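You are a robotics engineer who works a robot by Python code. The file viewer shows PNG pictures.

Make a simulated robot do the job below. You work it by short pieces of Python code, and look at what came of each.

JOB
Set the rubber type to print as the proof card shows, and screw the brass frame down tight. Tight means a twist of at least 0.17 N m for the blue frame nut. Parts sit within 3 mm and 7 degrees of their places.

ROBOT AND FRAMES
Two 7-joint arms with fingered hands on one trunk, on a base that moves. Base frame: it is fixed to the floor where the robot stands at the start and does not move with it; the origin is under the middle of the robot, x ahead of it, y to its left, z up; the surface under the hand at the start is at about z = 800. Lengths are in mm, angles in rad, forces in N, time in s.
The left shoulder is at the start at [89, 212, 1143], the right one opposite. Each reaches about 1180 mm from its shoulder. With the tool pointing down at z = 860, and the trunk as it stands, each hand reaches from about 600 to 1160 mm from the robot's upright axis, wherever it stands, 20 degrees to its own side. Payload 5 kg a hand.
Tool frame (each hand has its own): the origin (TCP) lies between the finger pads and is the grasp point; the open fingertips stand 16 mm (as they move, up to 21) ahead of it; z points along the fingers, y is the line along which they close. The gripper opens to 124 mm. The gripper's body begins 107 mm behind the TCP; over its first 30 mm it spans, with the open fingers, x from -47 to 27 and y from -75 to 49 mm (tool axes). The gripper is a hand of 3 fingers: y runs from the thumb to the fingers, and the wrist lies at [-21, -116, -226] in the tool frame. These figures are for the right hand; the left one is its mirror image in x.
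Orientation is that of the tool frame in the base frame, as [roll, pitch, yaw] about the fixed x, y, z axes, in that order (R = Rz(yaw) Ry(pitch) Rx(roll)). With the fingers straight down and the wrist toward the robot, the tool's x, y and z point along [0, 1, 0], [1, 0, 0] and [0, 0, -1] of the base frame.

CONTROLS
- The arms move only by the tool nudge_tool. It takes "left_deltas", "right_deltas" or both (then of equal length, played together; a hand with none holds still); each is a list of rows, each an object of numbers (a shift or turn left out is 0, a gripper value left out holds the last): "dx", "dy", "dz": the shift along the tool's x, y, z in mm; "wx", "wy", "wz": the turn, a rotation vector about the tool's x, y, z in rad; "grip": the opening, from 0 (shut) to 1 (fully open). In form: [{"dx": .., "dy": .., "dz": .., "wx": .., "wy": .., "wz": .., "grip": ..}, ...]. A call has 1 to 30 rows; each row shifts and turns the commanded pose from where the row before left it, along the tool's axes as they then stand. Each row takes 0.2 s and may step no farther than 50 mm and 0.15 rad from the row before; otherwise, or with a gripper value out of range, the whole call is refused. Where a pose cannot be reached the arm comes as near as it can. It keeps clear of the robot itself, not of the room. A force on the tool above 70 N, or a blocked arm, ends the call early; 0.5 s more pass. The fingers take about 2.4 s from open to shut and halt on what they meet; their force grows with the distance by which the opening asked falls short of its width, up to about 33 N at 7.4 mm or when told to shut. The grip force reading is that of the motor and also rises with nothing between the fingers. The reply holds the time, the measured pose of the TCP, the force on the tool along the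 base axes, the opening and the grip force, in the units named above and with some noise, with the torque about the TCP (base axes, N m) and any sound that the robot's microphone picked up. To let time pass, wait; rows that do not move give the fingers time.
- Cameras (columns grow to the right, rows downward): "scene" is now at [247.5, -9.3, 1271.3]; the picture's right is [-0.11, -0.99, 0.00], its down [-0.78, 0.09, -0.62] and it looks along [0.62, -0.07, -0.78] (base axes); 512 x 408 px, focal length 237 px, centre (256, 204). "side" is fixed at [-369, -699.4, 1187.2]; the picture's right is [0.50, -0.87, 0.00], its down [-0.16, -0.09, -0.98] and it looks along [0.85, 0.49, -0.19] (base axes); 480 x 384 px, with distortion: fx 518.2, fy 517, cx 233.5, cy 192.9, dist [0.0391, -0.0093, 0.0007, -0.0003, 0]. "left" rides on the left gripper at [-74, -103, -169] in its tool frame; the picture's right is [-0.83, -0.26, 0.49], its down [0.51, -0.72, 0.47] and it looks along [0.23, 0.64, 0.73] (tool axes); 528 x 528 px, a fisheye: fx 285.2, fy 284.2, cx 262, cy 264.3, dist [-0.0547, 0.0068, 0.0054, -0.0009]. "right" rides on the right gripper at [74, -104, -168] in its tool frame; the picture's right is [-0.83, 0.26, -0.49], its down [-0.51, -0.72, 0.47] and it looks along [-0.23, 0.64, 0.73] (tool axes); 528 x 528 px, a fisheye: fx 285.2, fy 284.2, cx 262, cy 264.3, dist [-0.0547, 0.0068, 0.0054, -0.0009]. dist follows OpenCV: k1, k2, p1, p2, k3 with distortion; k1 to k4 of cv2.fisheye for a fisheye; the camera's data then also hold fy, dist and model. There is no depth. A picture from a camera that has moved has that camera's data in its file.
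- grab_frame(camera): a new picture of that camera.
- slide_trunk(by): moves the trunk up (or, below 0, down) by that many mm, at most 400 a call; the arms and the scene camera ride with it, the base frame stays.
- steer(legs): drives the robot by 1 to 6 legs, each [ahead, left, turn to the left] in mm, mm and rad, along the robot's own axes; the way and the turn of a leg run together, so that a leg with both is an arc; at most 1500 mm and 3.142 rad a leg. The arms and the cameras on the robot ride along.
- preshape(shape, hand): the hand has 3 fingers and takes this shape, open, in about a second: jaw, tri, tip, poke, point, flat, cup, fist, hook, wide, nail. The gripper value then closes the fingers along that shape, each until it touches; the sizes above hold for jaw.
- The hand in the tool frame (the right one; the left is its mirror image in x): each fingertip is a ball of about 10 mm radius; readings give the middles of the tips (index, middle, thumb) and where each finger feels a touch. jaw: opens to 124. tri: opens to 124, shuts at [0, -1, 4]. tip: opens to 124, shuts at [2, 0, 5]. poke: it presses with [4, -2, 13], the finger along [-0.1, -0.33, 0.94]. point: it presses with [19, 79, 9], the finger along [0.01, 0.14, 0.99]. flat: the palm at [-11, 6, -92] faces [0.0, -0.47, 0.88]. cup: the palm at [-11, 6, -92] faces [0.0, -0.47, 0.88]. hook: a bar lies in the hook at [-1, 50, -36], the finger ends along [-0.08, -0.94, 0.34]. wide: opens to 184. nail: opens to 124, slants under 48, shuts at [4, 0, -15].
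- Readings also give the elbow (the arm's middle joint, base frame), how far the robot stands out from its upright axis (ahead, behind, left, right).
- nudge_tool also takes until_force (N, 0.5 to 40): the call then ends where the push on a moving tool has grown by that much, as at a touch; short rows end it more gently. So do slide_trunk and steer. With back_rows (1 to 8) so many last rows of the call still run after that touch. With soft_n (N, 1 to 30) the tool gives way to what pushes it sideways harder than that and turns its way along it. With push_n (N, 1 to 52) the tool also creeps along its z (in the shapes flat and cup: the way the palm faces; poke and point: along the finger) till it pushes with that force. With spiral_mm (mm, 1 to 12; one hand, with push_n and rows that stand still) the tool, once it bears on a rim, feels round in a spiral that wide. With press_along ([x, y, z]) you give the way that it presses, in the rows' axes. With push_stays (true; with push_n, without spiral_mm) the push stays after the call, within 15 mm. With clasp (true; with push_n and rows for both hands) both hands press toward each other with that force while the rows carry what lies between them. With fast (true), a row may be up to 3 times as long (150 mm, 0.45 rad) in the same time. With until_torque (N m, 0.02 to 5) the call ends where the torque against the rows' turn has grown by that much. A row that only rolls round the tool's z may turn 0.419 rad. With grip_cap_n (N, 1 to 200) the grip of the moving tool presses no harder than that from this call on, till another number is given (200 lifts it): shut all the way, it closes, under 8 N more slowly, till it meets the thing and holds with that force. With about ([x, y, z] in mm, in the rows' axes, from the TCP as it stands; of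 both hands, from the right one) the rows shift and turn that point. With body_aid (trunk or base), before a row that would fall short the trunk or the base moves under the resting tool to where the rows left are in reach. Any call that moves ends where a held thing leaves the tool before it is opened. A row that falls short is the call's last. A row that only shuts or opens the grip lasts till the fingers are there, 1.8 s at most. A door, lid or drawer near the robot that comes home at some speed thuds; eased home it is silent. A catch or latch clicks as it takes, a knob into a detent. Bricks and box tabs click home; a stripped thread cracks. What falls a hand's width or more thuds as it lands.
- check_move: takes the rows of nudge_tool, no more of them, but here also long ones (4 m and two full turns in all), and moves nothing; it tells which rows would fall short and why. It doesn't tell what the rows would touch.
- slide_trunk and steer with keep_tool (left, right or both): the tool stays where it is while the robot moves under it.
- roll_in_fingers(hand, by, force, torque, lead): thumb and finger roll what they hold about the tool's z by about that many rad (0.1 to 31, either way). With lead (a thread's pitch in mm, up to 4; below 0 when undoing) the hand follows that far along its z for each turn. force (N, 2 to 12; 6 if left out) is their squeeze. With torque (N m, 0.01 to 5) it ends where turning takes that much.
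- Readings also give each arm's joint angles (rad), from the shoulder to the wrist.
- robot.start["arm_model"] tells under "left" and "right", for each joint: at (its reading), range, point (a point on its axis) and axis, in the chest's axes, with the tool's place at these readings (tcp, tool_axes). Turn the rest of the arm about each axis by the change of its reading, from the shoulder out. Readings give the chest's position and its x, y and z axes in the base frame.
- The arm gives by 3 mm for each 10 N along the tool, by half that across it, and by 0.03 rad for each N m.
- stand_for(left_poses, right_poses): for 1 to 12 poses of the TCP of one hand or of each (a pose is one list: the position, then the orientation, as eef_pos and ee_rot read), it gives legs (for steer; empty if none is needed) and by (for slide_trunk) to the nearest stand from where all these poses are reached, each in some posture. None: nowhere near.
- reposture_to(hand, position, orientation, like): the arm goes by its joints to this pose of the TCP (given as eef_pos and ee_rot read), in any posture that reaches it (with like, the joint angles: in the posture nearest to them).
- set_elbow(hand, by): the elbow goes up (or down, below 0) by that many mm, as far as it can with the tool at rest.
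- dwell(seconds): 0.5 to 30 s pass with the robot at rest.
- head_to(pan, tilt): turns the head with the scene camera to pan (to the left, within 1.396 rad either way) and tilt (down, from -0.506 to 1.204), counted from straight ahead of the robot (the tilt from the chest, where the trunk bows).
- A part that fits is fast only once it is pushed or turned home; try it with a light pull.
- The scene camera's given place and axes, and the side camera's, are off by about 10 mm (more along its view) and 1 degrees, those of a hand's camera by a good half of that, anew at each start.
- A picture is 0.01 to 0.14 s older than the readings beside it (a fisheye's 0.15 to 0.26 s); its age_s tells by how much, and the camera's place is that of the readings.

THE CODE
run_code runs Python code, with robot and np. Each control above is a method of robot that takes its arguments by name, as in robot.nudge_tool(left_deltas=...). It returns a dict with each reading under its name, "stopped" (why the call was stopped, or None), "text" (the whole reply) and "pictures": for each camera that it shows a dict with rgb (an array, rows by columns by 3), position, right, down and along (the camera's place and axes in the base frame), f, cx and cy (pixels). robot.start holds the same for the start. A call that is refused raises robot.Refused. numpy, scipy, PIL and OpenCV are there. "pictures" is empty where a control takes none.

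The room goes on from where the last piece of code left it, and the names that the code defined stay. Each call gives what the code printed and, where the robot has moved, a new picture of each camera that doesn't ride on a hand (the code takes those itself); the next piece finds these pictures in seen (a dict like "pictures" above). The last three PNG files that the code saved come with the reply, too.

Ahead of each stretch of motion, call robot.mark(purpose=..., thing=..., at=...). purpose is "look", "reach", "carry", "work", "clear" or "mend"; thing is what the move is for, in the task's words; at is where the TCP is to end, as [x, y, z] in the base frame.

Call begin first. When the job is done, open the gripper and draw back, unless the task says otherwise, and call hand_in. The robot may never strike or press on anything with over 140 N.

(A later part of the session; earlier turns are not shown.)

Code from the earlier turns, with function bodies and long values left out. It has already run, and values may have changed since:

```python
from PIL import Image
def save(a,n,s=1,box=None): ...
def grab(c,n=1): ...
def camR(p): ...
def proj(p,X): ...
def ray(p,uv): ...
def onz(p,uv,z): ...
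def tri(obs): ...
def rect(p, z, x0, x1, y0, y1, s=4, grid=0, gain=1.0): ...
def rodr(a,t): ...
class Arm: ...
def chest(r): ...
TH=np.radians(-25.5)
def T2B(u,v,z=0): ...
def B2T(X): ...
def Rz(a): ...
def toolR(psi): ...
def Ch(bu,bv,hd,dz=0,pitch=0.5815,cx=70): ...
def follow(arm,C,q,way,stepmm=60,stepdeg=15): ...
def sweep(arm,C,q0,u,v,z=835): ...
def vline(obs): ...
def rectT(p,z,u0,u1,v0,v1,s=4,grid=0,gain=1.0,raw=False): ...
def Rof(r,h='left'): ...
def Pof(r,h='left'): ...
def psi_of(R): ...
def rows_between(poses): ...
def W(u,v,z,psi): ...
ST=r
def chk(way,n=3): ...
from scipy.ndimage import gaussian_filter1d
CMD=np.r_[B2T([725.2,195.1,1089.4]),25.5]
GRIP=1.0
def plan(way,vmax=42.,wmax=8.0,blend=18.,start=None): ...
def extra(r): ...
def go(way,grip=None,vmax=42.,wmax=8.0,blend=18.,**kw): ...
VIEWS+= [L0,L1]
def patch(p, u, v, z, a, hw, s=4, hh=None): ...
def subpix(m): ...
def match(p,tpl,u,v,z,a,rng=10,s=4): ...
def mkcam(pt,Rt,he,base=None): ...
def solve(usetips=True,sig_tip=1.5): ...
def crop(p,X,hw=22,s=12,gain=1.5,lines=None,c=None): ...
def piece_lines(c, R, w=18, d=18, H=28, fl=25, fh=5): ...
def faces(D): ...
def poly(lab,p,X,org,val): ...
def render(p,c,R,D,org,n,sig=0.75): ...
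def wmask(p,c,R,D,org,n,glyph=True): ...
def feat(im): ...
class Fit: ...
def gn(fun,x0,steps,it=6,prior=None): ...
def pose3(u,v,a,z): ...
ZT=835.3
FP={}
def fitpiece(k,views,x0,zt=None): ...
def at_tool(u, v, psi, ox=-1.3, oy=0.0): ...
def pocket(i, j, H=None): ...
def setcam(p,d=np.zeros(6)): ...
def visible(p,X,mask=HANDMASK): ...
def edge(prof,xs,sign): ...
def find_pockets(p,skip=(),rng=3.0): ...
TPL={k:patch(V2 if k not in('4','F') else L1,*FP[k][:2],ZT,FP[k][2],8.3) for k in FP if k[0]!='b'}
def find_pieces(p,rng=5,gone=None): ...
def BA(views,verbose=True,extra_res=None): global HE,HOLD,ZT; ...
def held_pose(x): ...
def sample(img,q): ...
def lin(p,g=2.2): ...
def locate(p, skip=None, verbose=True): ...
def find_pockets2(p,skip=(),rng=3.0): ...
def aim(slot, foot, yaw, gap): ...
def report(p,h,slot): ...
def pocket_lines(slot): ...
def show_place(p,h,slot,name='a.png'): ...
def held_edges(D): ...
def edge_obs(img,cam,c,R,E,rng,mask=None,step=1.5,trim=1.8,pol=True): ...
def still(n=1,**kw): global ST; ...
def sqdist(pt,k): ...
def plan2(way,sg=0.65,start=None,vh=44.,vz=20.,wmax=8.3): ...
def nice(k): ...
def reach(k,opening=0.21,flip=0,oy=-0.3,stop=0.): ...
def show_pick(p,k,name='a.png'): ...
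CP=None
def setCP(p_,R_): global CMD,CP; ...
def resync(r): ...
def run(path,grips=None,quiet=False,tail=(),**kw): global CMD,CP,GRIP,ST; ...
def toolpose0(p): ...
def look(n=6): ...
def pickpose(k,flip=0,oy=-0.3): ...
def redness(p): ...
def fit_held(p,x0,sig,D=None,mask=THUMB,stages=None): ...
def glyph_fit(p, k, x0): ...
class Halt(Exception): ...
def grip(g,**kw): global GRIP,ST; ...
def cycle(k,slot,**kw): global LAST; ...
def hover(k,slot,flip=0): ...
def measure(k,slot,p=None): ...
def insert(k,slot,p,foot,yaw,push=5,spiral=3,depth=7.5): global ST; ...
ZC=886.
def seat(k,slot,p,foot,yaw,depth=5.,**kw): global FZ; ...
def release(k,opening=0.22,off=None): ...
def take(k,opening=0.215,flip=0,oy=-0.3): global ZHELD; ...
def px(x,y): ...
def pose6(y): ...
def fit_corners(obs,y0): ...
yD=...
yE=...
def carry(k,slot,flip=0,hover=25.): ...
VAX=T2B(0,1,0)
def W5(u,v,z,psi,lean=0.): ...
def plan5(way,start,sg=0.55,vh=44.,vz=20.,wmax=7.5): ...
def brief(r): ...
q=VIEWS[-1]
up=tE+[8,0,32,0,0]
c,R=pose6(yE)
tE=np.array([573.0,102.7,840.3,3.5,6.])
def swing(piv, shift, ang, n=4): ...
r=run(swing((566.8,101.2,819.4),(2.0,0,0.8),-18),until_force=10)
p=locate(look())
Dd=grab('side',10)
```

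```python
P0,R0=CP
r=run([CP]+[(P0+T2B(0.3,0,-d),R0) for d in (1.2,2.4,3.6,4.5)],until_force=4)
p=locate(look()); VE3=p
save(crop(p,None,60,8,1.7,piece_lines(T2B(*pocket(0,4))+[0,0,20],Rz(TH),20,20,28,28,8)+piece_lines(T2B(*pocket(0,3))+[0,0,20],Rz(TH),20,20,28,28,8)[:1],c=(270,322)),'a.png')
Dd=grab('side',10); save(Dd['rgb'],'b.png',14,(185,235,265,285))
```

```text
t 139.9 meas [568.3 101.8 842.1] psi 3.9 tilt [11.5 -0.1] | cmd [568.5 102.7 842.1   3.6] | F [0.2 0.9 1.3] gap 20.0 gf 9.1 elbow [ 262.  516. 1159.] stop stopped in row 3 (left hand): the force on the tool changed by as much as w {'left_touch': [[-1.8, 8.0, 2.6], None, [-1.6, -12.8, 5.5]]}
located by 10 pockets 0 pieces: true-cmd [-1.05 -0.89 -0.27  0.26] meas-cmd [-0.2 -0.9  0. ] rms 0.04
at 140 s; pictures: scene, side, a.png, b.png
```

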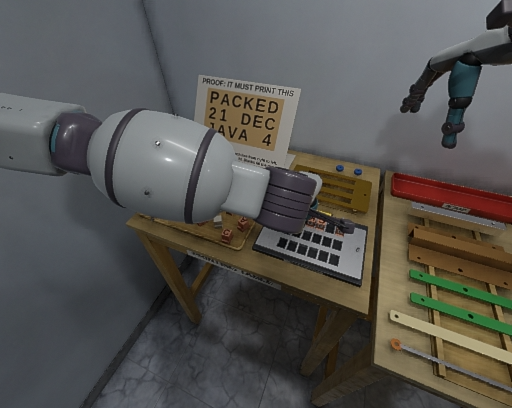

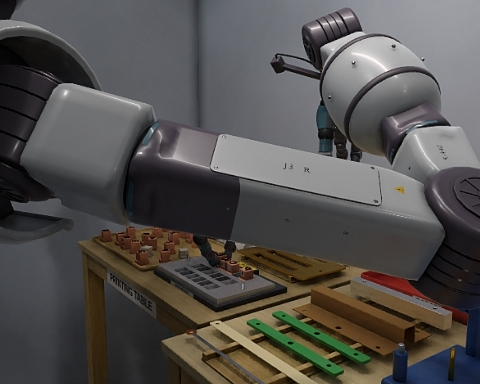

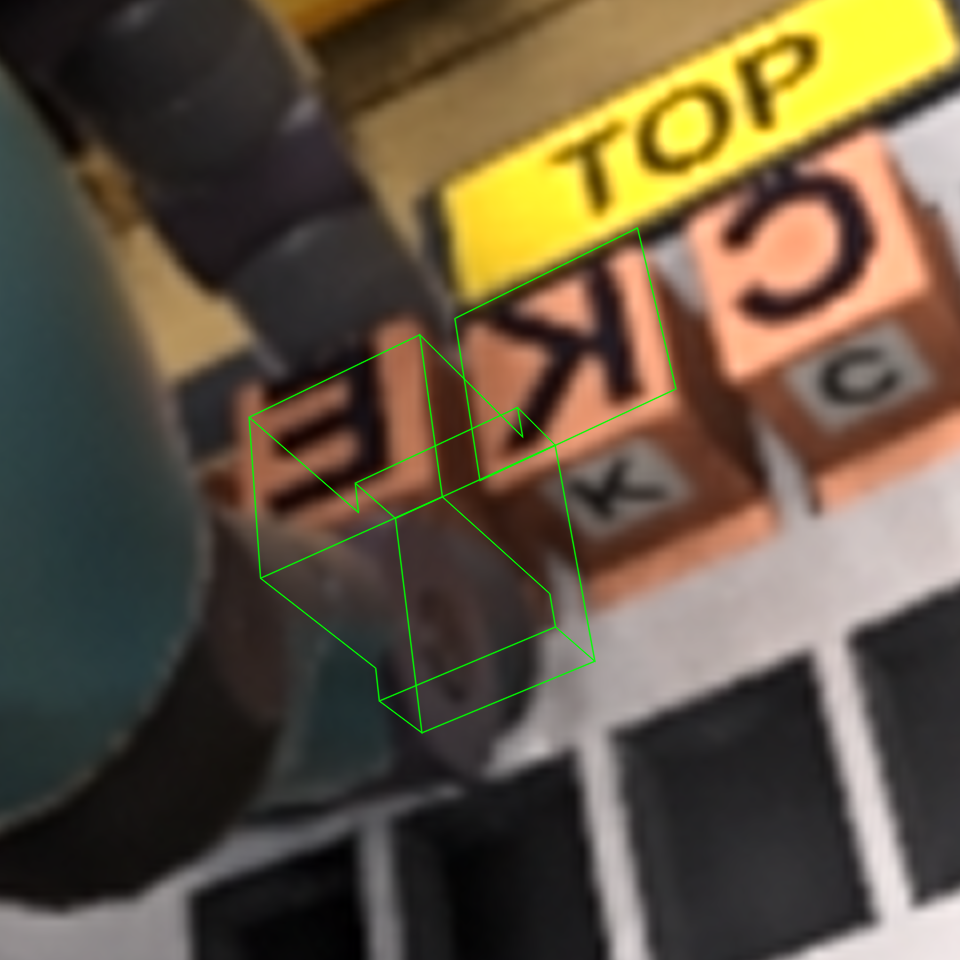

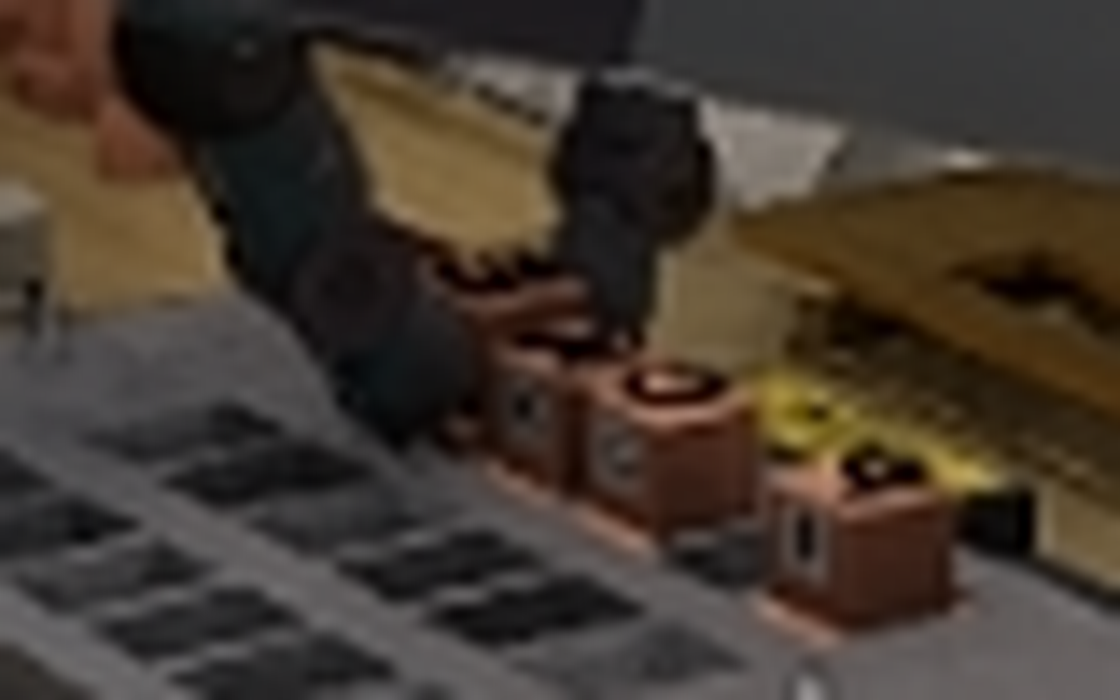

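```python
P0,R0=CP
r=run([CP,(P0+T2B(0,0,2.2),R0)],tail=[dict(grip=0.24)],grip_cap_n=9)
p=locate(look())
save(crop(p,None,60,8,1.7,piece_lines(T2B(*pocket(0,4))+[0,0,20],Rz(TH),20,20,28,28,8)[:1]+piece_lines(T2B(*pocket(0,3))+[0,0,20],Rz(TH),20,20,28,28,8)[:1],c=(270,322)),'a.png')
Dd=grab('side',10); save(Dd['rgb'],'b.png',14,(185,235,265,285))
```

```text
t 141.6 meas [569.1 100.6 845. ] psi 3.9 tilt [11.5 -0.1] | cmd [568.5 102.7 844.3   3.6] | F [0.  0.1 0.2] gap 31.0 gf 0.0 elbow [ 261.  518. 1162.] stop  {}
located by 10 pockets 0 pieces: true-cmd [-0.92 -0.82 -0.57  0.27] meas-cmd [ 0.6 -2.1  0.7] rms 0.05
at 142 s; pictures: scene, side, a.png, b.png
```

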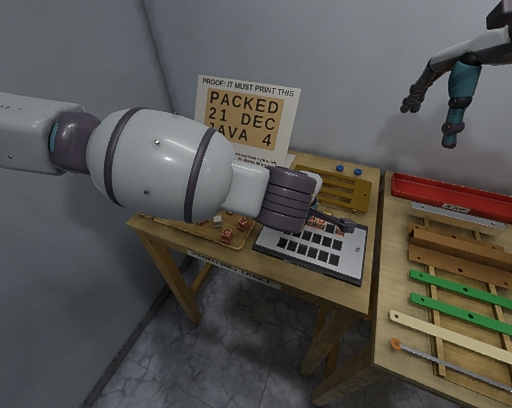

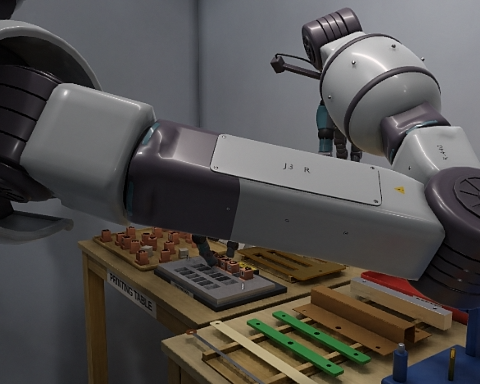

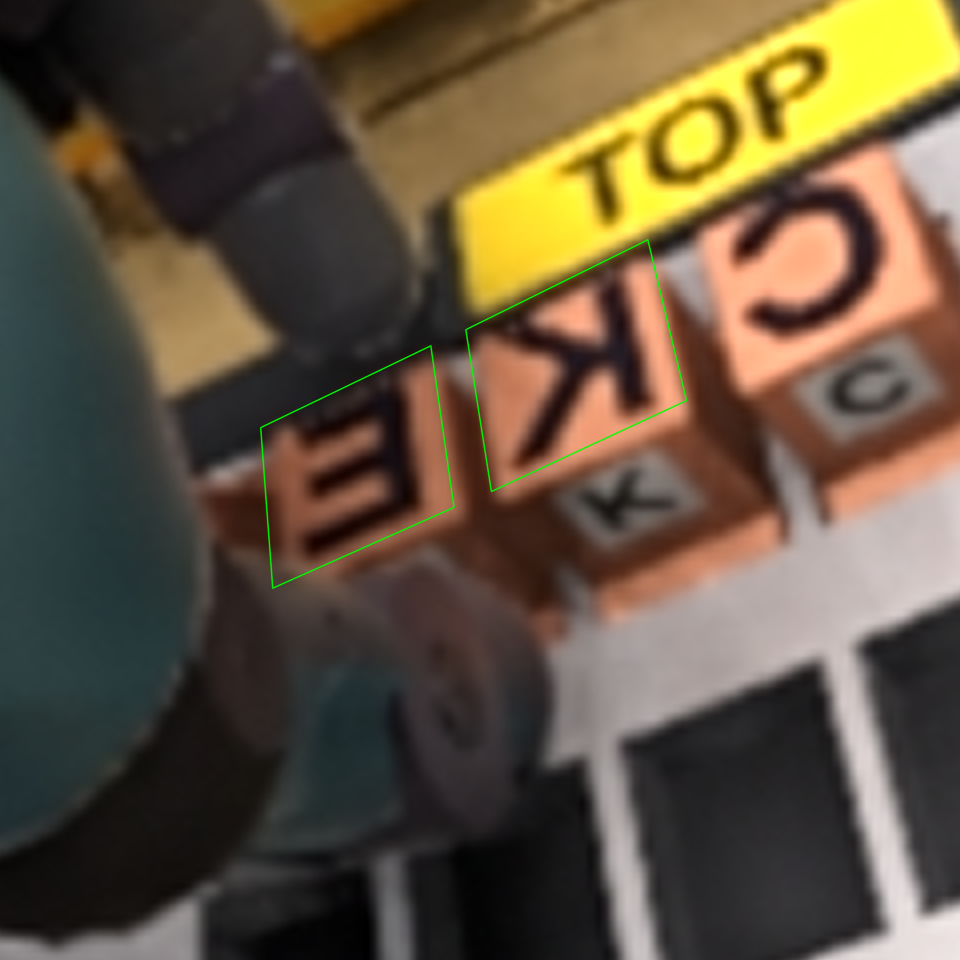

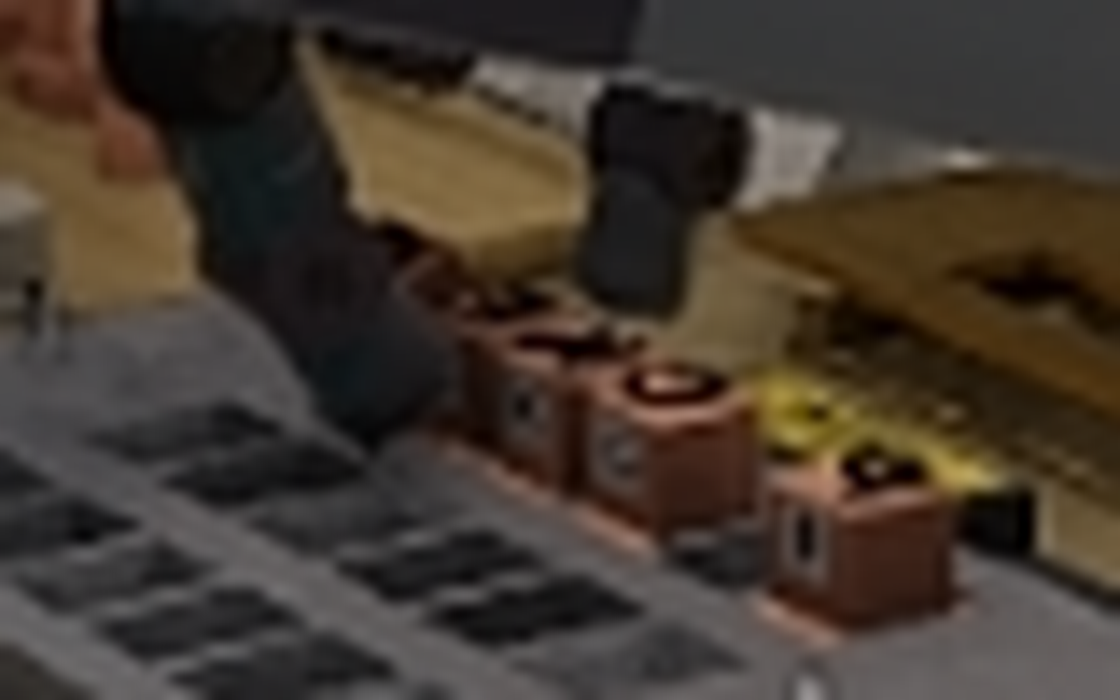

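```python
tD=np.array([564.8,127.0,841.8,3.5,-7.])
robot.mark(purpose='mend',thing='rubber type D',at=list(T2B(*tD[:3])))
r=run(plan5([(CMD[0]-3,CMD[1],876,3.5,-11),tD+[-4,0,34,0,0],tD],np.r_[CMD,-12],sg=0.45))
p=locate(look()); c,R=pose6(yD); x=p['tool'][1].T@(c-p['tool'][0]); print('D in tool',x.round(1))
a=crop(p,None,50,7,1.7,piece_lines(*pose6(yD),20,20,28,28,8),c=(266,322))
if r.get('left_touch') or abs(x[0]+1.5)>3: save(a,'a.png'); raise Halt('look')
r=grip(0,grip_cap_n=9)
p=locate(look()); VD2=p
save(np.hstack([a,crop(p,None,50,7,1.7,piece_lines(*pose6(yD),20,20,28,28,8),c=(266,322))]),'a.png')
Dd=grab('side',10); save(Dd['rgb'],'b.png',14,(185,235,265,285))
```

```text
t 143.3 meas [566.3 125.5 843. ] psi 3.8 tilt [ 6.7 -0.2] | cmd [564.8 127.  841.8   3.5] | F [0.  0.  0.3] gap 31.7 gf 0.0 elbow [ 251.  529. 1171.] stop  {}
located by 11 pockets 2 pieces: true-cmd [-0.8  -0.99  0.74  0.23] meas-cmd [ 1.5 -1.5  1.2] rms 0.06
D in tool [-0.8 -2.2  2.2]
  grip gap 21.3 gf 8.6 touch [[-2.3, 13.7, 9.8], None, [-0.3, -12.2, 2.3]] tips [[-1.8, 18.7, 4.7], [0.1, -21.6, 3.1]] F [-0.2, 0.1, 2.6]
located by 11 pockets 2 pieces: true-cmd [-0.74 -0.79  1.34  0.24] meas-cmd [ 0.4 -2.9  2.8] rms 0.06
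at 145 s; pictures: scene, side, a.png, b.png
```

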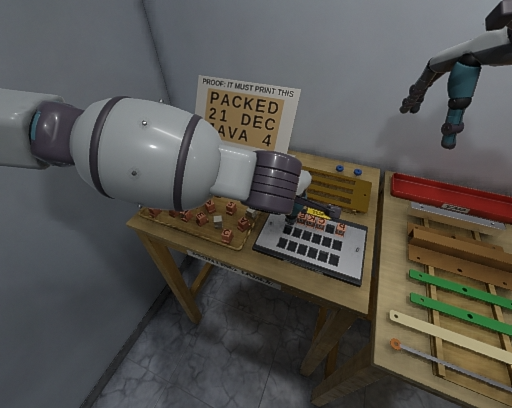

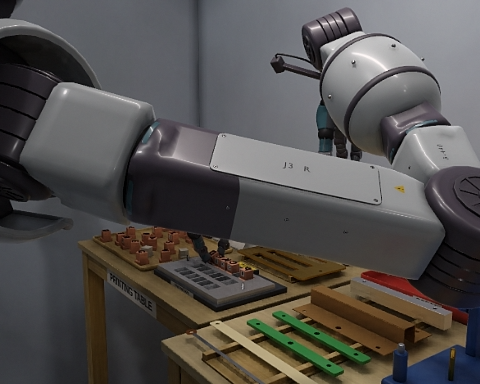

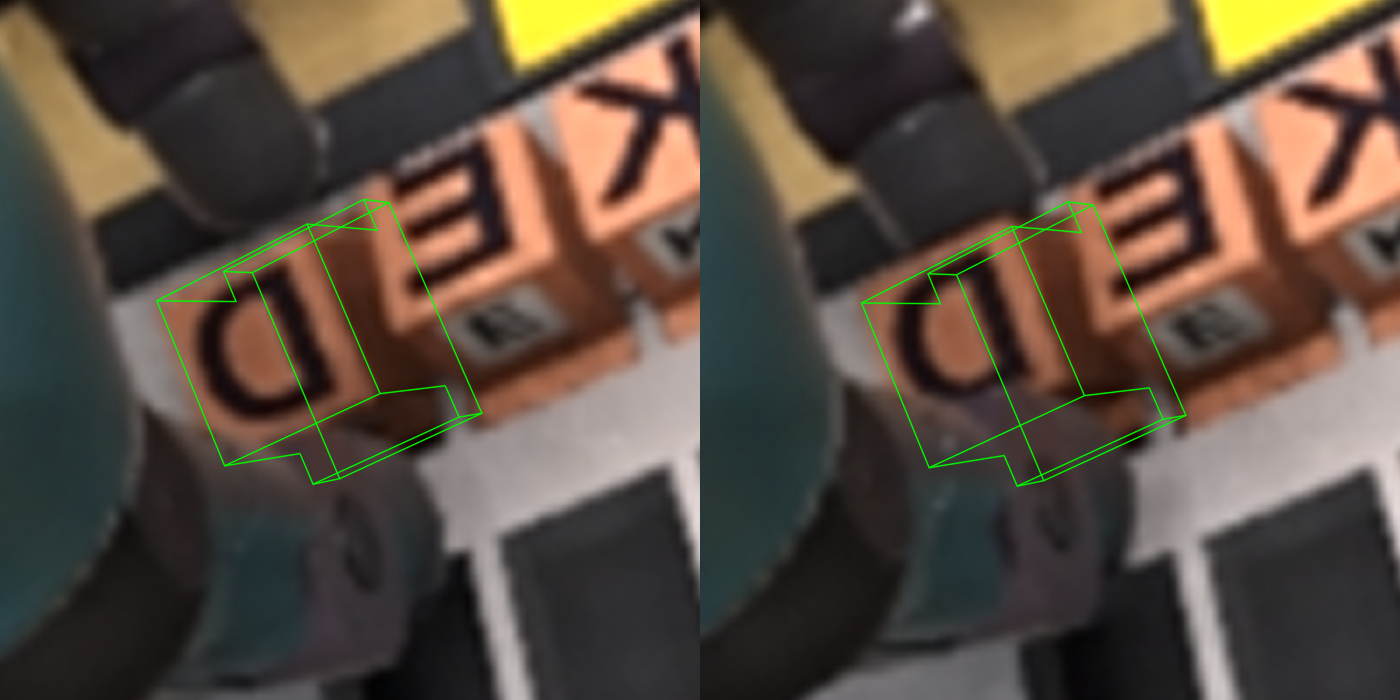

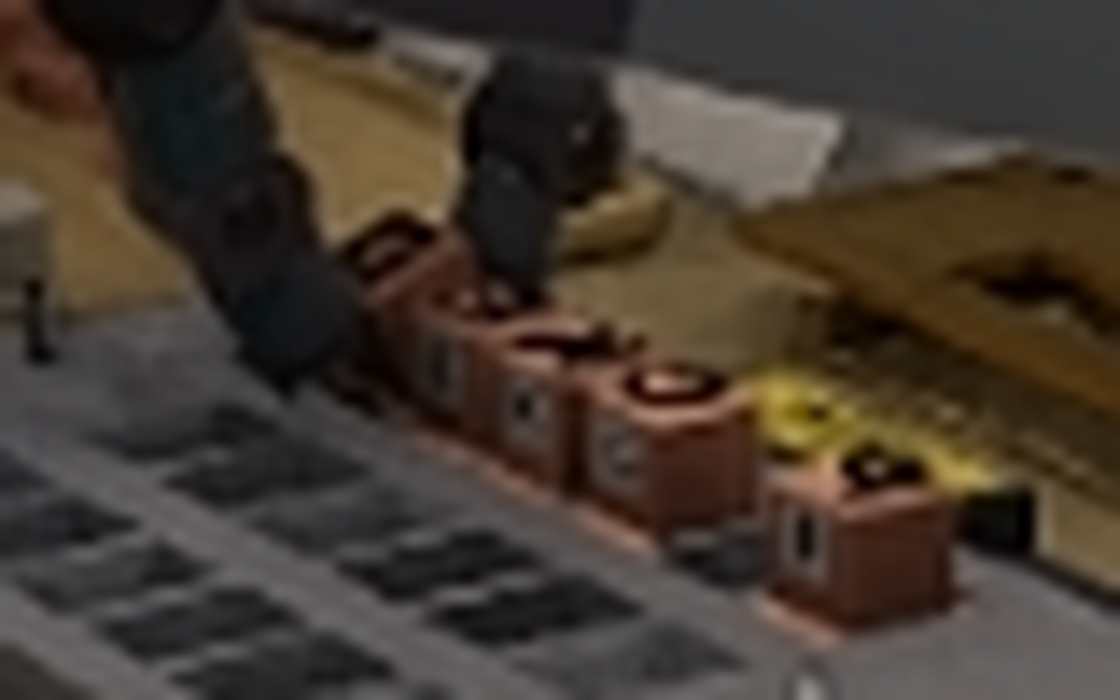

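```python
path=swing((572.3,125.2,820.3),(-4.2,0,1.0),21)
P1,R1_=path[-1]
r=run(path+[(P1+T2B(0,0,-d),R1_) for d in (1.2,2.4)],until_force=7)
p=locate(look())
save(crop(p,None,60,8,1.7,piece_lines(T2B(*pocket(0,5))+[0,0,20],Rz(TH),20,20,28,28,8)[:1]+piece_lines(T2B(*pocket(0,4))+[0,0,20],Rz(TH),20,20,28,28,8)[:1],c=(270,322)),'a.png')
Dd=grab('side',10); save(Dd['rgb'],'b.png',14,(185,235,265,285))
```

```text
t 146.4 meas [569.9 124.6 843.6] psi 3.8 tilt [-13.7  -0.1] | cmd [568.8 127.  841.7   3.6] | F [1.6 1.4 0.8] gap 20.9 gf 9.7 elbow [ 276.  500. 1197.] stop  {'left_touch': [[-2.6, 11.7, 8.0], None, [-1.8, -10.6, 1.6]]}
located by 11 pockets 3 pieces: true-cmd [-0.07 -1.12  1.04  0.26] meas-cmd [ 1.1 -2.4  1.9] rms 0.05
at 146 s; pictures: scene, side, a.png, b.png
```

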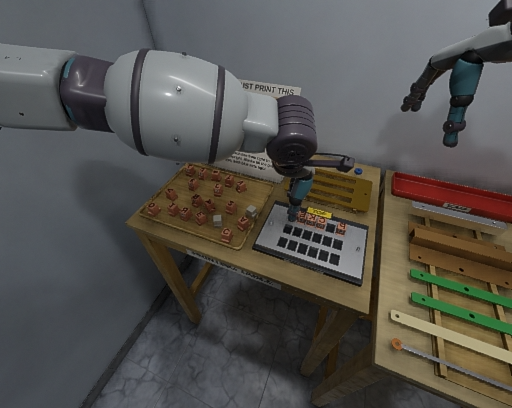

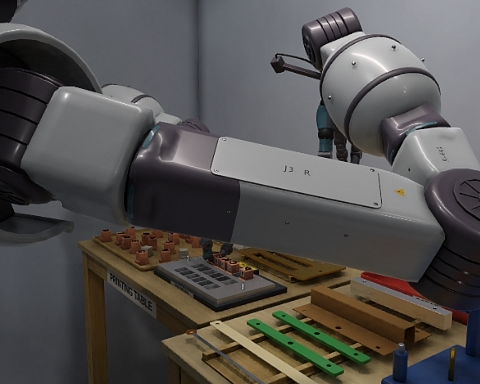

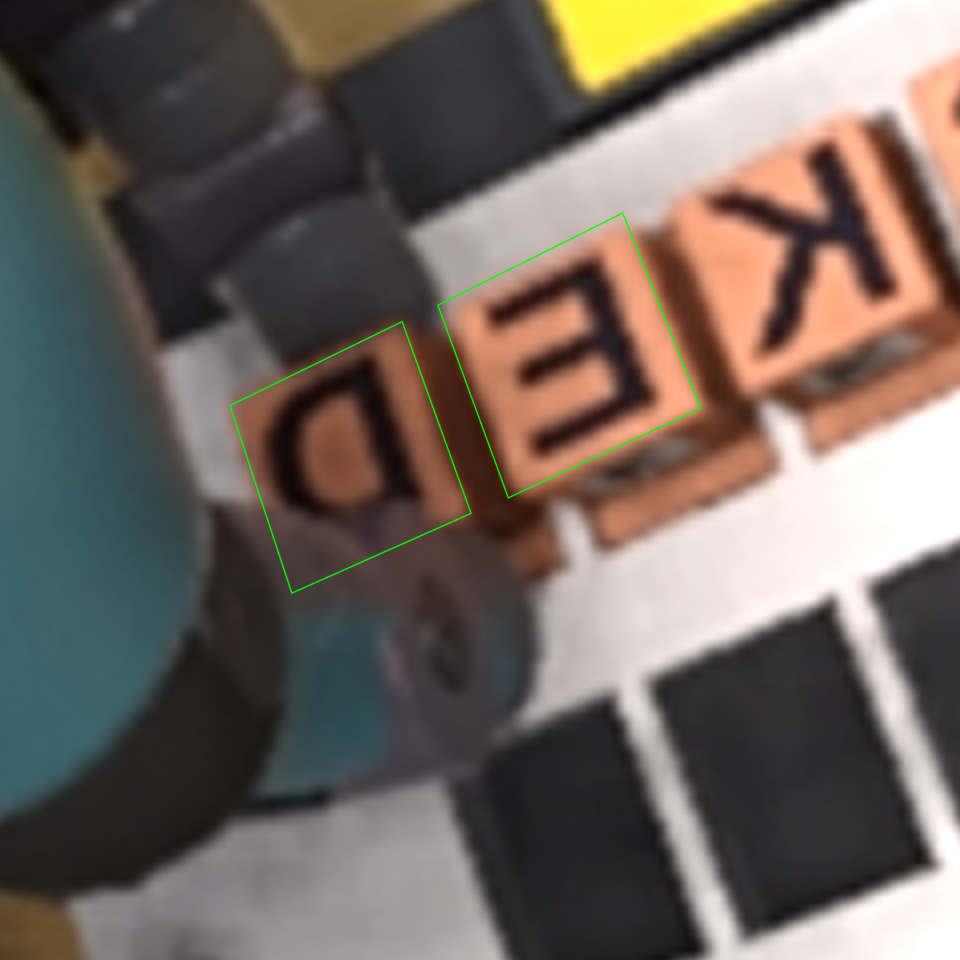

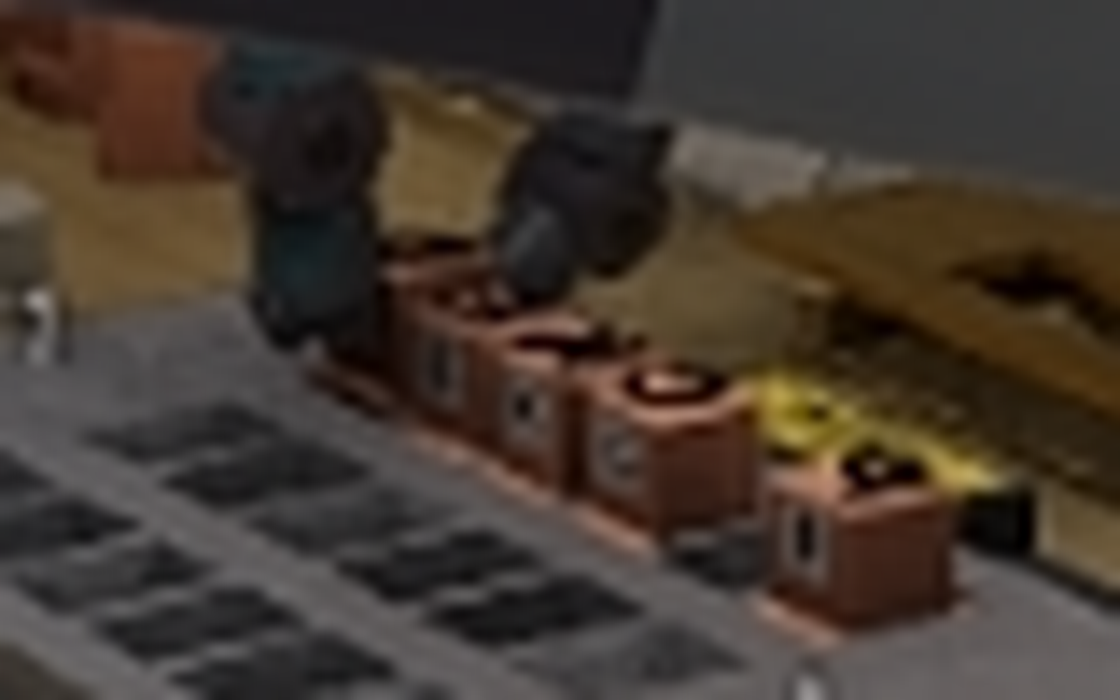

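```python
robot.mark(purpose='clear',thing='rubber type D',at=list(T2B(575,127,880)))
P0,R0=CP
r=run([CP,(P0+T2B(0,0,1.5),R0)],tail=[dict(grip=0.25)])
if r.get('left_touch'): raise Halt('touch')
LEAN=14.
def reach(k,opening=0.215,flip=0,oy=-0.3,stop=0.):
    global LEAN
    t=pickpose(k,flip,oy); robot.mark(purpose='reach',thing=nice(k),at=list(T2B(*t[:3])))
    if LEAN:
        path=plan5([(CMD[0]+LEAN*0.6,CMD[1],ZC-4,CMD[3],LEAN),(t[0],t[1],ZC-8,t[3],0),np.r_[t,0]],np.r_[CMD,LEAN],sg=0.65); LEAN=0.
    else: path=plan2([(CMD[0],CMD[1],ZC-6,CMD[3]),(t[0],t[1],ZC-8,t[3]),t+[0,0,stop,0]])
    return run(path,{3:opening} if abs(opening-GRIP)>0.012 else None)
def holder_pic(name='c.png'):
    Rr=grab('right',6); Dd=grab('side',6)
    a=rectT(Rr,838,455,600,-25,155,4,0,1.1); b=np.array(Image.fromarray(Dd['rgb']).crop((175,240,270,305)).resize((848,580),Image.LANCZOS))
    save(np.hstack([a,np.clip(b*1.3,0,255).astype(np.uint8)]),name)
take('A1',0.25); LAST='A1'
holder_pic()
seat('A1',(0,1),*hover('A1',(0,1)))
release('A1')
p=locate(look()); save(crop(p,None,70,6,1.6,c=(275,322)),'b.png')
```

```text
t 148.2 meas [569.6 124.4 843. ] psi 3.8 tilt [-13.7  -0.1] | cmd [568.8 127.  843.2   3.6] | F [0.1 0.3 1.2] gap 30.1 gf 0.1 elbow [ 276.  501. 1202.] stop  {'left_touch': [[-5.8, 25.7, 16.5], None, None]}
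Traceback (most recent call last):
  File "code57", line 5, in <module>
    if r.get('left_touch'): raise Halt('touch')
                            ^^^^^^^^^^^^^^^^^^^
Halt: touch
at 148 s; pictures: scene, side
```

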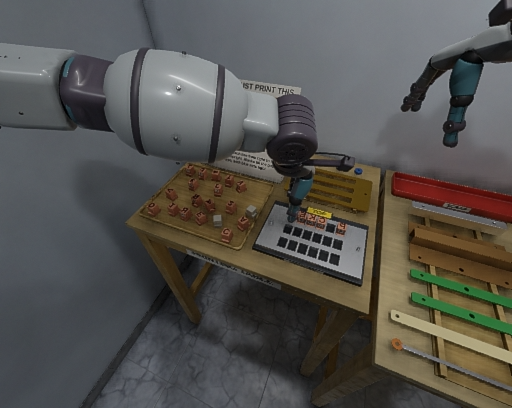

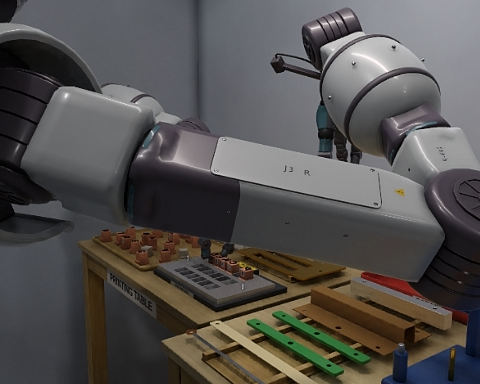

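```python
LEAN=14.
def reach(k,opening=0.215,flip=0,oy=-0.3,stop=0.):
    global LEAN
    t=pickpose(k,flip,oy); robot.mark(purpose='reach',thing=nice(k),at=list(T2B(*t[:3])))
    if LEAN:
        path=plan5([(CMD[0]+LEAN*0.45,CMD[1],ZC-4,CMD[3],LEAN),(t[0],t[1],ZC-8,t[3],0),np.r_[t,0]],np.r_[CMD,LEAN],sg=0.65); LEAN=0.
    else: path=plan2([(CMD[0],CMD[1],ZC-6,CMD[3]),(t[0],t[1],ZC-8,t[3]),t+[0,0,stop,0]])
    return run(path,{3:opening} if abs(opening-GRIP)>0.012 else None)
def holder_pic(name='c.png'):
    Rr=grab('right',6); Dd=grab('side',6)
    a=rectT(Rr,838,455,600,-25,155,4,0,1.1); b=np.array(Image.fromarray(Dd['rgb']).crop((175,240,270,305)).resize((848,580),Image.LANCZOS))
    save(np.hstack([a,np.clip(b*1.3,0,255).astype(np.uint8)]),name)
take('A1',0.25); LAST='A1'
holder_pic()
seat('A1',(0,1),*hover('A1',(0,1)))
release('A1')
p=locate(look()); save(crop(p,None,70,6,1.6,c=(275,322)),'b.png')
```

```text
t 151.0 meas [632.8 300.7 832.8] psi -29.8 tilt [-0.2 -0.1] | cmd [632.1 301.8 831.1 -29.7] | F [-0.3 -0.   1. ] gap 29.7 gf 0.1 elbow [ 166.  593. 1147.] stop  {}
  camera ok A1 in tool [-2.  -0.9  2.2]
t 152.7 meas [633.1 300.9 830.3] psi -29.6 tilt [-0.2 -0. ] | cmd [632.1 301.8 831.1 -29.7] | F [ 0.1  0.4 -0.2] gap 0.0 gf 12.3 elbow [ 166.  594. 1147.] stop  {}
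Traceback (most recent call last):
  File "code58", line 14, in <module>
    take('A1',0.25); LAST='A1'
    ~~~~^^^^^^^^^^^
  File "code44", line 19, in take
    if not tc or tc[0] is None or tc[2] is None or not 17.5<tc[0][1]-tc[2][1]<22.5: raise Halt('bad grip')
                                                                                    ^^^^^^^^^^^^^^^^^^^^^^
Halt: bad grip
at 153 s; pictures: scene, side
```

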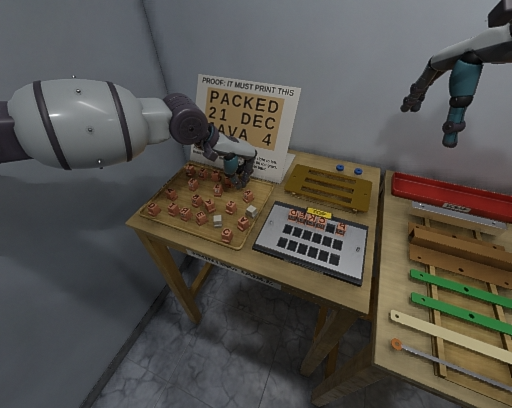

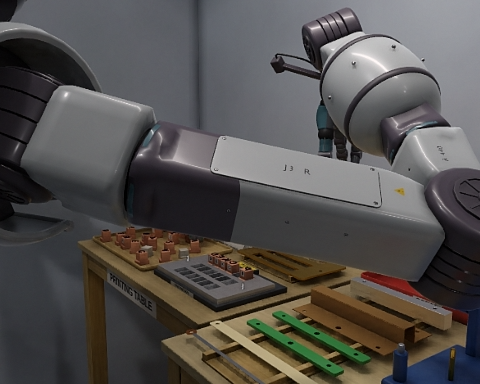

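```python
print(ST['text'][:700])
p0=VIEWS[-1]; p=locate(look())
c,R=pose3(*FP['A1'],ZT)
save(np.hstack([crop(q,None,70,5,1.7,piece_lines(c,R,20,20,28,28,8)[:1],c=(268,322)) for q in (p0,p)]),'a.png')
Sc=grab('scene',8); save(Sc['rgb'],'b.png',10,(190,140,290,220))
Rr=grab('right',8); save(Rr['rgb'],'c.png',8,(0,150,90,270))
```

```text
t: 152.7
left_eef_pos: [701.0, -1.0, 830.3]
left_ee_rot: [-3.139, 0.002, 0.609]
left_contact_force: [0.3, 0.3, -0.2]
left_torque: [0.01, 0.04, 0.0]
left_finger_gap: 0.0
left_finger_force: 12.3
left_shape: tip
left_fingertips: [[-4.1, 4.8, 5.3], [14.0, -5.6, -59.5], [-0.7, -9.0, 3.2]]
left_joint angles: [2.176, 0.674, -1.791, 1.723, 1.484, -0.724, 0.127]
left_elbow: [405.6, 465.0, 1146.6]
right_eef_pos: [606.5, -389.4, 1051.5]
right_ee_rot: [-3.141, -0.001, 1.571]
right_contact_force: [0.0, 0.4, 0.6]
right_torque: [0.0, -0.03, -0.04]
right_finger_gap: 123.7
right_finger_force: 0.0
right_shape: jaw
right_fingertips: [[9.5, 71.7, 4.3], [-16.6, 72.2, 5.7], [0.5, -71.8, 2.1]]
right_joint angles: 
located by 5 pockets 8 pieces: true-cmd [-0.14 -0.35 -0.93  0.06] meas-cmd [ 1.  -0.9 -0.8] rms 0.07
at 153 s; pictures: a.png, b.png, c.png
```

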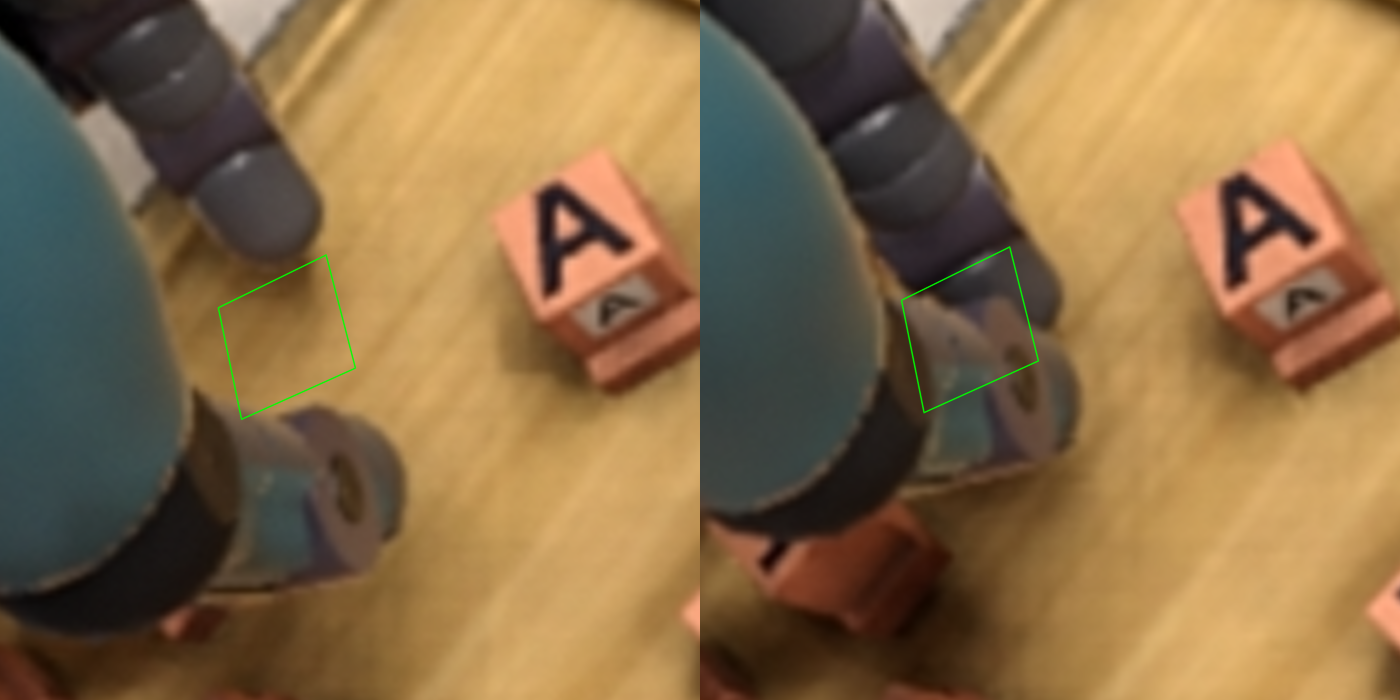

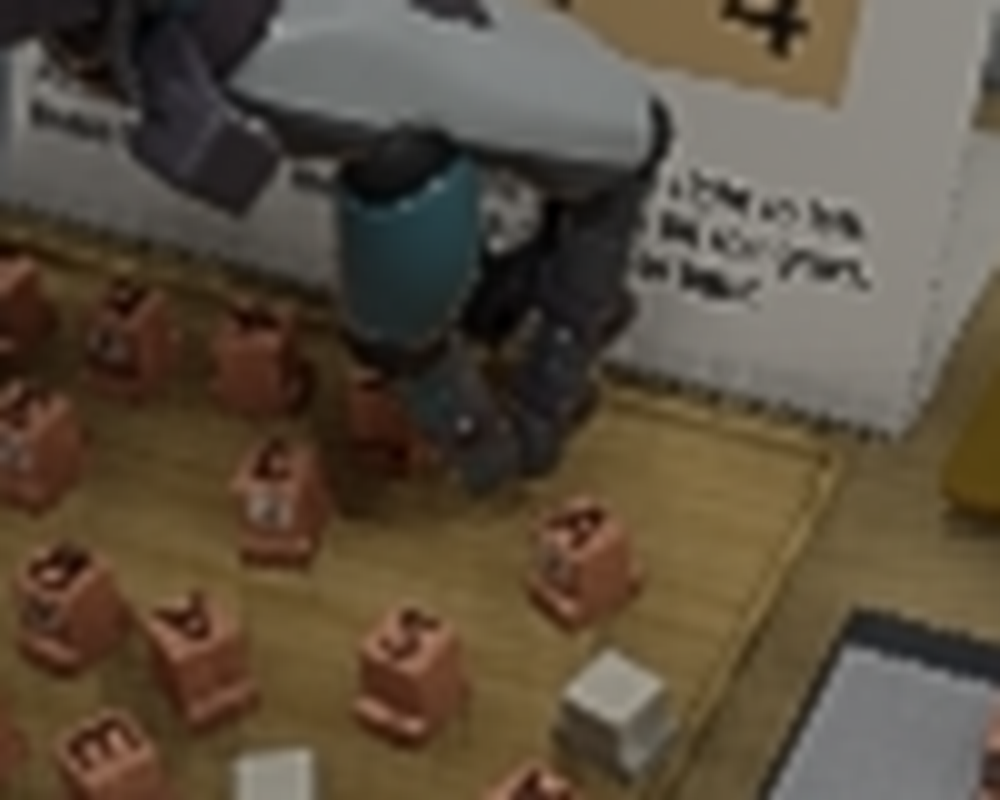

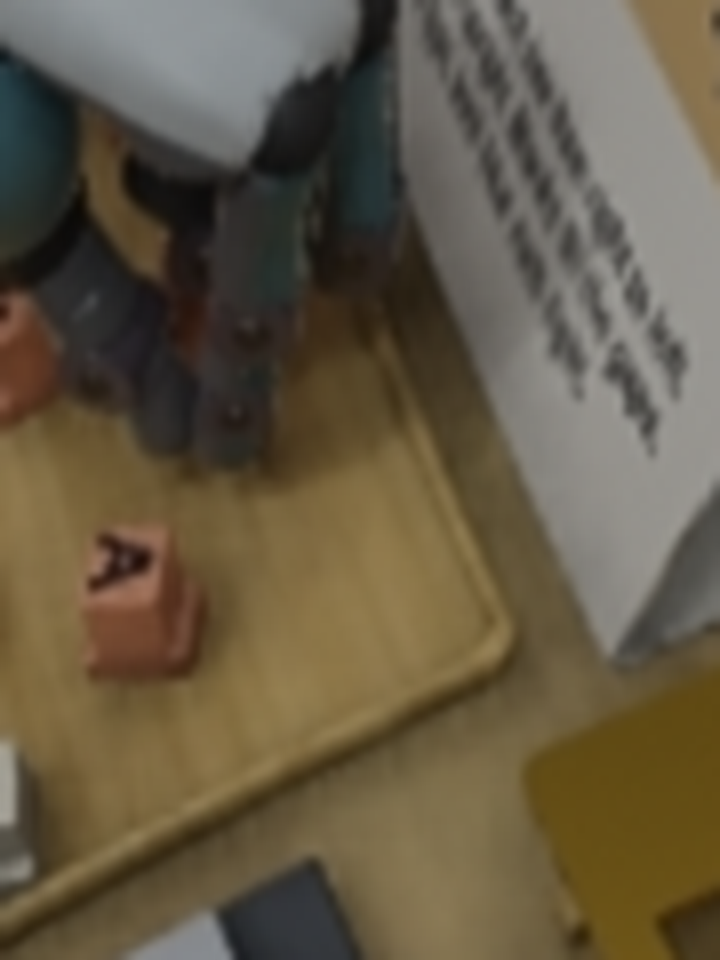

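```python
for n,q in enumerate(VIEWS):
    if 'tool' not in q: continue
    u,v,a=FP['A1']; vis=visible(q,np.array([T2B(u+x,v+y,ZT) for x in(-11,11) for y in(-11,11)]))
    m=match(q,TPL['A1'],u,v,ZT,a,6) if vis else None
    print(n,q['st']['t'],q['cmd'].round(),'vis' if vis else '-',None if m is None else np.round([m[0]-u,m[1]-v,m[2]],2),sorted(q.get('obs',{})))
save(rectT(VIEWS[-1],ZT,430,690,200,530,3.5,20,1.6),'a.png')
```

```text
0 0.0 [ 634.  541. 1090.   26.] vis [-0.02 -0.16  0.98] ['1', '3', '4', '7', 'A1', 'A2', 'B', 'C1', 'D1', 'D2', 'F', 'J', 'P', 'R', 'T', 'V']
1 6.2 [ 571.  488. 1089.   26.] vis [-0.07 -0.06  0.99] ['1', '2', '3', '4', '7', 'A1', 'A2', 'A3', 'B', 'C1', 'D1', 'D2', 'E1', 'E2', 'F', 'J', 'K', 'P', 'R', 'T', 'V']
2 18.3 [580. 375. 985. -35.] vis [ 0.02 -0.02  1.  ] ['1', '2', '3', '7', 'A1', 'A2', 'A3', 'B', 'C1', 'C2', 'D1', 'D2', 'E1', 'E2', 'J', 'P', 'R', 'V']
3 27.8 [575. 175. 895. -40.] vis [0.05 0.16 0.96] ['2', '4', 'A1', 'A2', 'A3', 'C2', 'D1', 'J', 'T']
4 29.7 [567.  72. 880.   0.] vis [-0.34 -0.34  0.87] ['A3', 'C2']
5 30.9 [568.  81. 849.   3.] - None ['A3']
6 32.1 [568.  80. 847.   2.] - None ['A3']
7 32.8 [569.  79. 847.   1.] - None ['A3']
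8 34.3 [570.  79. 846.   1.] - None ['A3']
9 37.5 [570.  79. 838.   1.] - None []
11 42.5 [580. 405. 830.  29.] vis [0.07 0.01 0.96] ['1', '2', '4', 'A1', 'A2', 'D2', 'E1', 'E2', 'J', 'R', 'T']
12 44.0 [580. 405. 831.  29.] vis [0.06 0.04 0.96] ['1', '2', '4', 'A1', 'A2', 'D2', 'E1', 'E2', 'J', 'R', 'T']
13 47.0 [568. 127. 872.   3.] - None ['2', 'A3', 'C2']
14 51.5 [569. 127. 839.   4.] - None ['A3', 'C2']
15 62.7 [568. 103. 872.   3.] vis [-0.57 -0.56  0.87] ['A3', 'C2']
16 82.1 [568. 103. 839.   4.] - None ['A3']
17 87.0 [605. 491. 831.  89.] - None ['1', '3', '4', 'B', 'F', 'J', 'R', 'T']
18 88.5 [605. 491. 831.  89.] - None ['1', '3', '4', 'B', 'F', 'J', 'R', 'T']
19 92.4 [568.   7. 871.   3.] - None []
20 94.7 [570.   6. 841.   5.] - None []
21 96.4 [570.   6. 841.   5.] - None []
22 100.4 [567. 476. 831.  46.] vis [ 0.03 -0.06  0.96] ['1', '4', '7', 'A1', 'A2', 'B', 'D2', 'E2', 'F', 'J', 'R', 'T']
23 104.8 [572. 165. 886.   8.] - None ['2', 'A2', 'A3', 'C2', 'E2']
24 106.5 [568.  55. 872.   3.] - None ['A3']
25 111.7 [566.  55. 848.   4.] - None []
26 114.2 [486. -26. 853.  49.] - None []
27 117.1 [486. -26. 848.  49.] - None []
28 120.8 [489. -23. 848. -41.] - None []
29 125.0 [568.  55. 872.   4.] - None ['A3']
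30 131.7 [571.  59. 839.   6.] - None []
31 133.4 [571.  59. 843.   6.] - None []
32 135.5 [575. 103. 841.   4.] - None ['A3', 'C2']
33 137.4 [573. 103. 840.   4.] - None ['A3', 'C2']
34 138.9 [568. 103. 842.   4.] - None []
35 139.9 [569. 103. 842.   4.] - None []
36 141.6 [569. 103. 844.   4.] - None []
37 143.3 [565. 127. 842.   4.] - None ['A3', 'C2']
38 144.6 [565. 127. 842.   4.] - None ['A3', 'C2']
39 146.4 [569. 127. 842.   4.] - None ['2', 'A3', 'C2']
40 151.0 [632. 302. 831. -30.] - None ['2', '3', '4', 'A2', 'A3', 'B', 'E2', 'F']
41 152.7 [632. 302. 831. -30.] - None ['2', '3', '4', 'A2', 'A3', 'B', 'E2', 'F']
at 153 s; pictures: a.png
```

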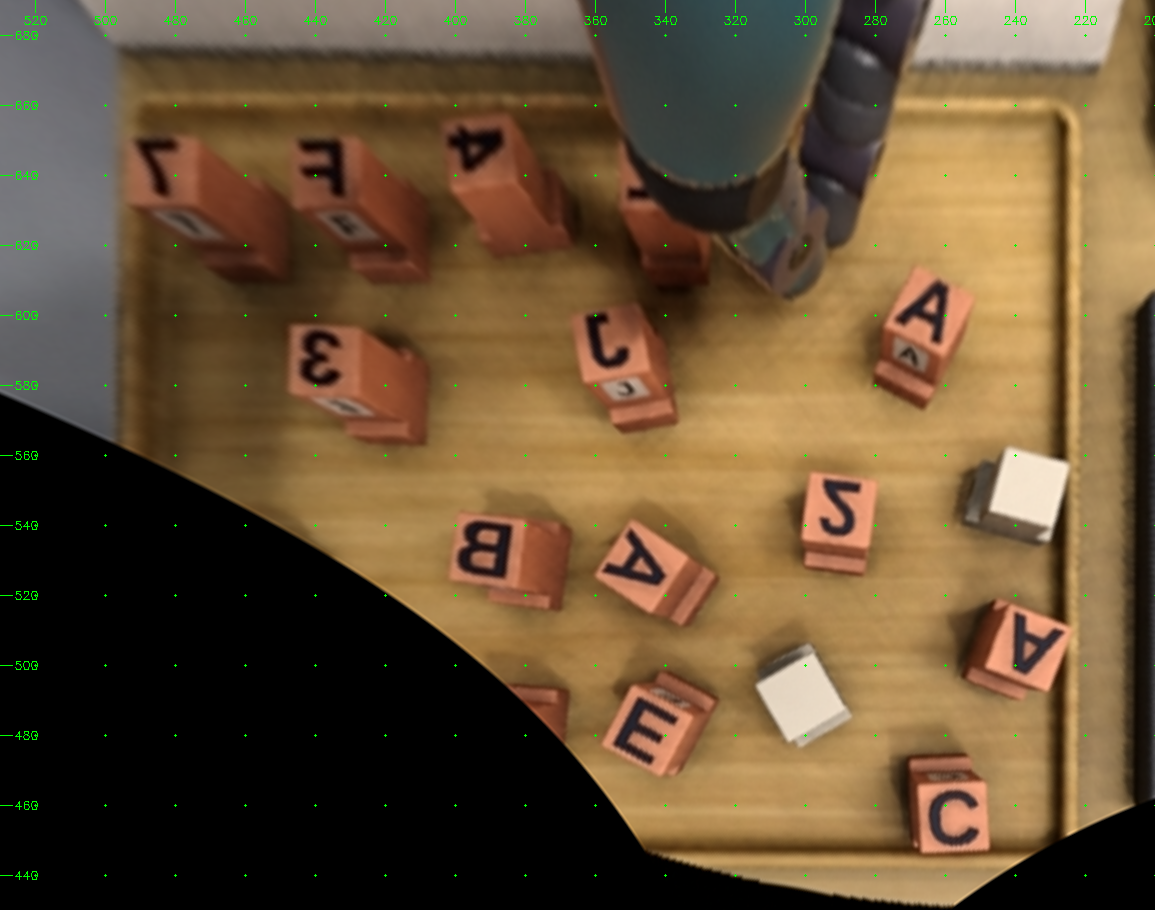

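```python
Dn=grab('side',8)
f=lambda d:np.array(Image.fromarray(d['rgb']).crop((130,222,230,275)).resize((1200,636),Image.LANCZOS))
save(np.clip(np.vstack([f(Dd),f(Dn)])*1.4,0,255).astype(np.uint8),'a.png')
save(np.hstack([rectT(VIEWS[n],ZT,540,690,200,400,3.5,20,1.6) for n in (23,39)]),'b.png')
print(proj(Dn,T2B(631,300,ZT)),proj(Dn,T2B(600,266,ZT)),proj(Dn,T2B(*FP['b1'][:2],ZT-6)))
path=plan5([(568.8+6.3,127,ZC-4,3.6,14),(632.1,301.8,ZC-8,-29.7,0),(632.1,301.8,831.1,-29.7,0)],[568.8,127,843.2,3.6,14],sg=0.65)
for P_,R_ in path: print(B2T(P_).round(1),round(psi_of(R_),1),(B2T(R_[:,2])[:2]*57.3).round(1))
```

```text
[202.85899343 235.52721751] [199.31357378 240.53872292] [189.23639982 249.25978786]
[568.8 127.  843.2] 3.7 [-13.9   0. ]
[569.1 127.  845.2] 3.7 [-13.9   0. ]
[571.  127.  856.6] 3.7 [-13.9   0. ]
[574.9 130.8 873.2] 3.0 [-13.6   0. ]
[583.1 151.9 880.7] -1.2 [-11.9   0. ]
[594.4 186.1 880.6] -7.8 [-9.2  0. ]
[606.  221.6 879.8] -14.5 [-6.4  0. ]
[617.6 257.2 879. ] -21.2 [-3.6  0. ]
[627.6 288.  875.7] -27.1 [-1.1 -0. ]
[631.8 300.9 862.9] -29.5 [-0.1  0. ]
[632.1 301.8 844.6] -29.7 [0. 0.]
[632.1 301.8 833.1] -29.7 [0. 0.]
[632.1 301.8 831.1] -29.7 [0. 0.]
at 153 s; pictures: a.png, b.png
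```

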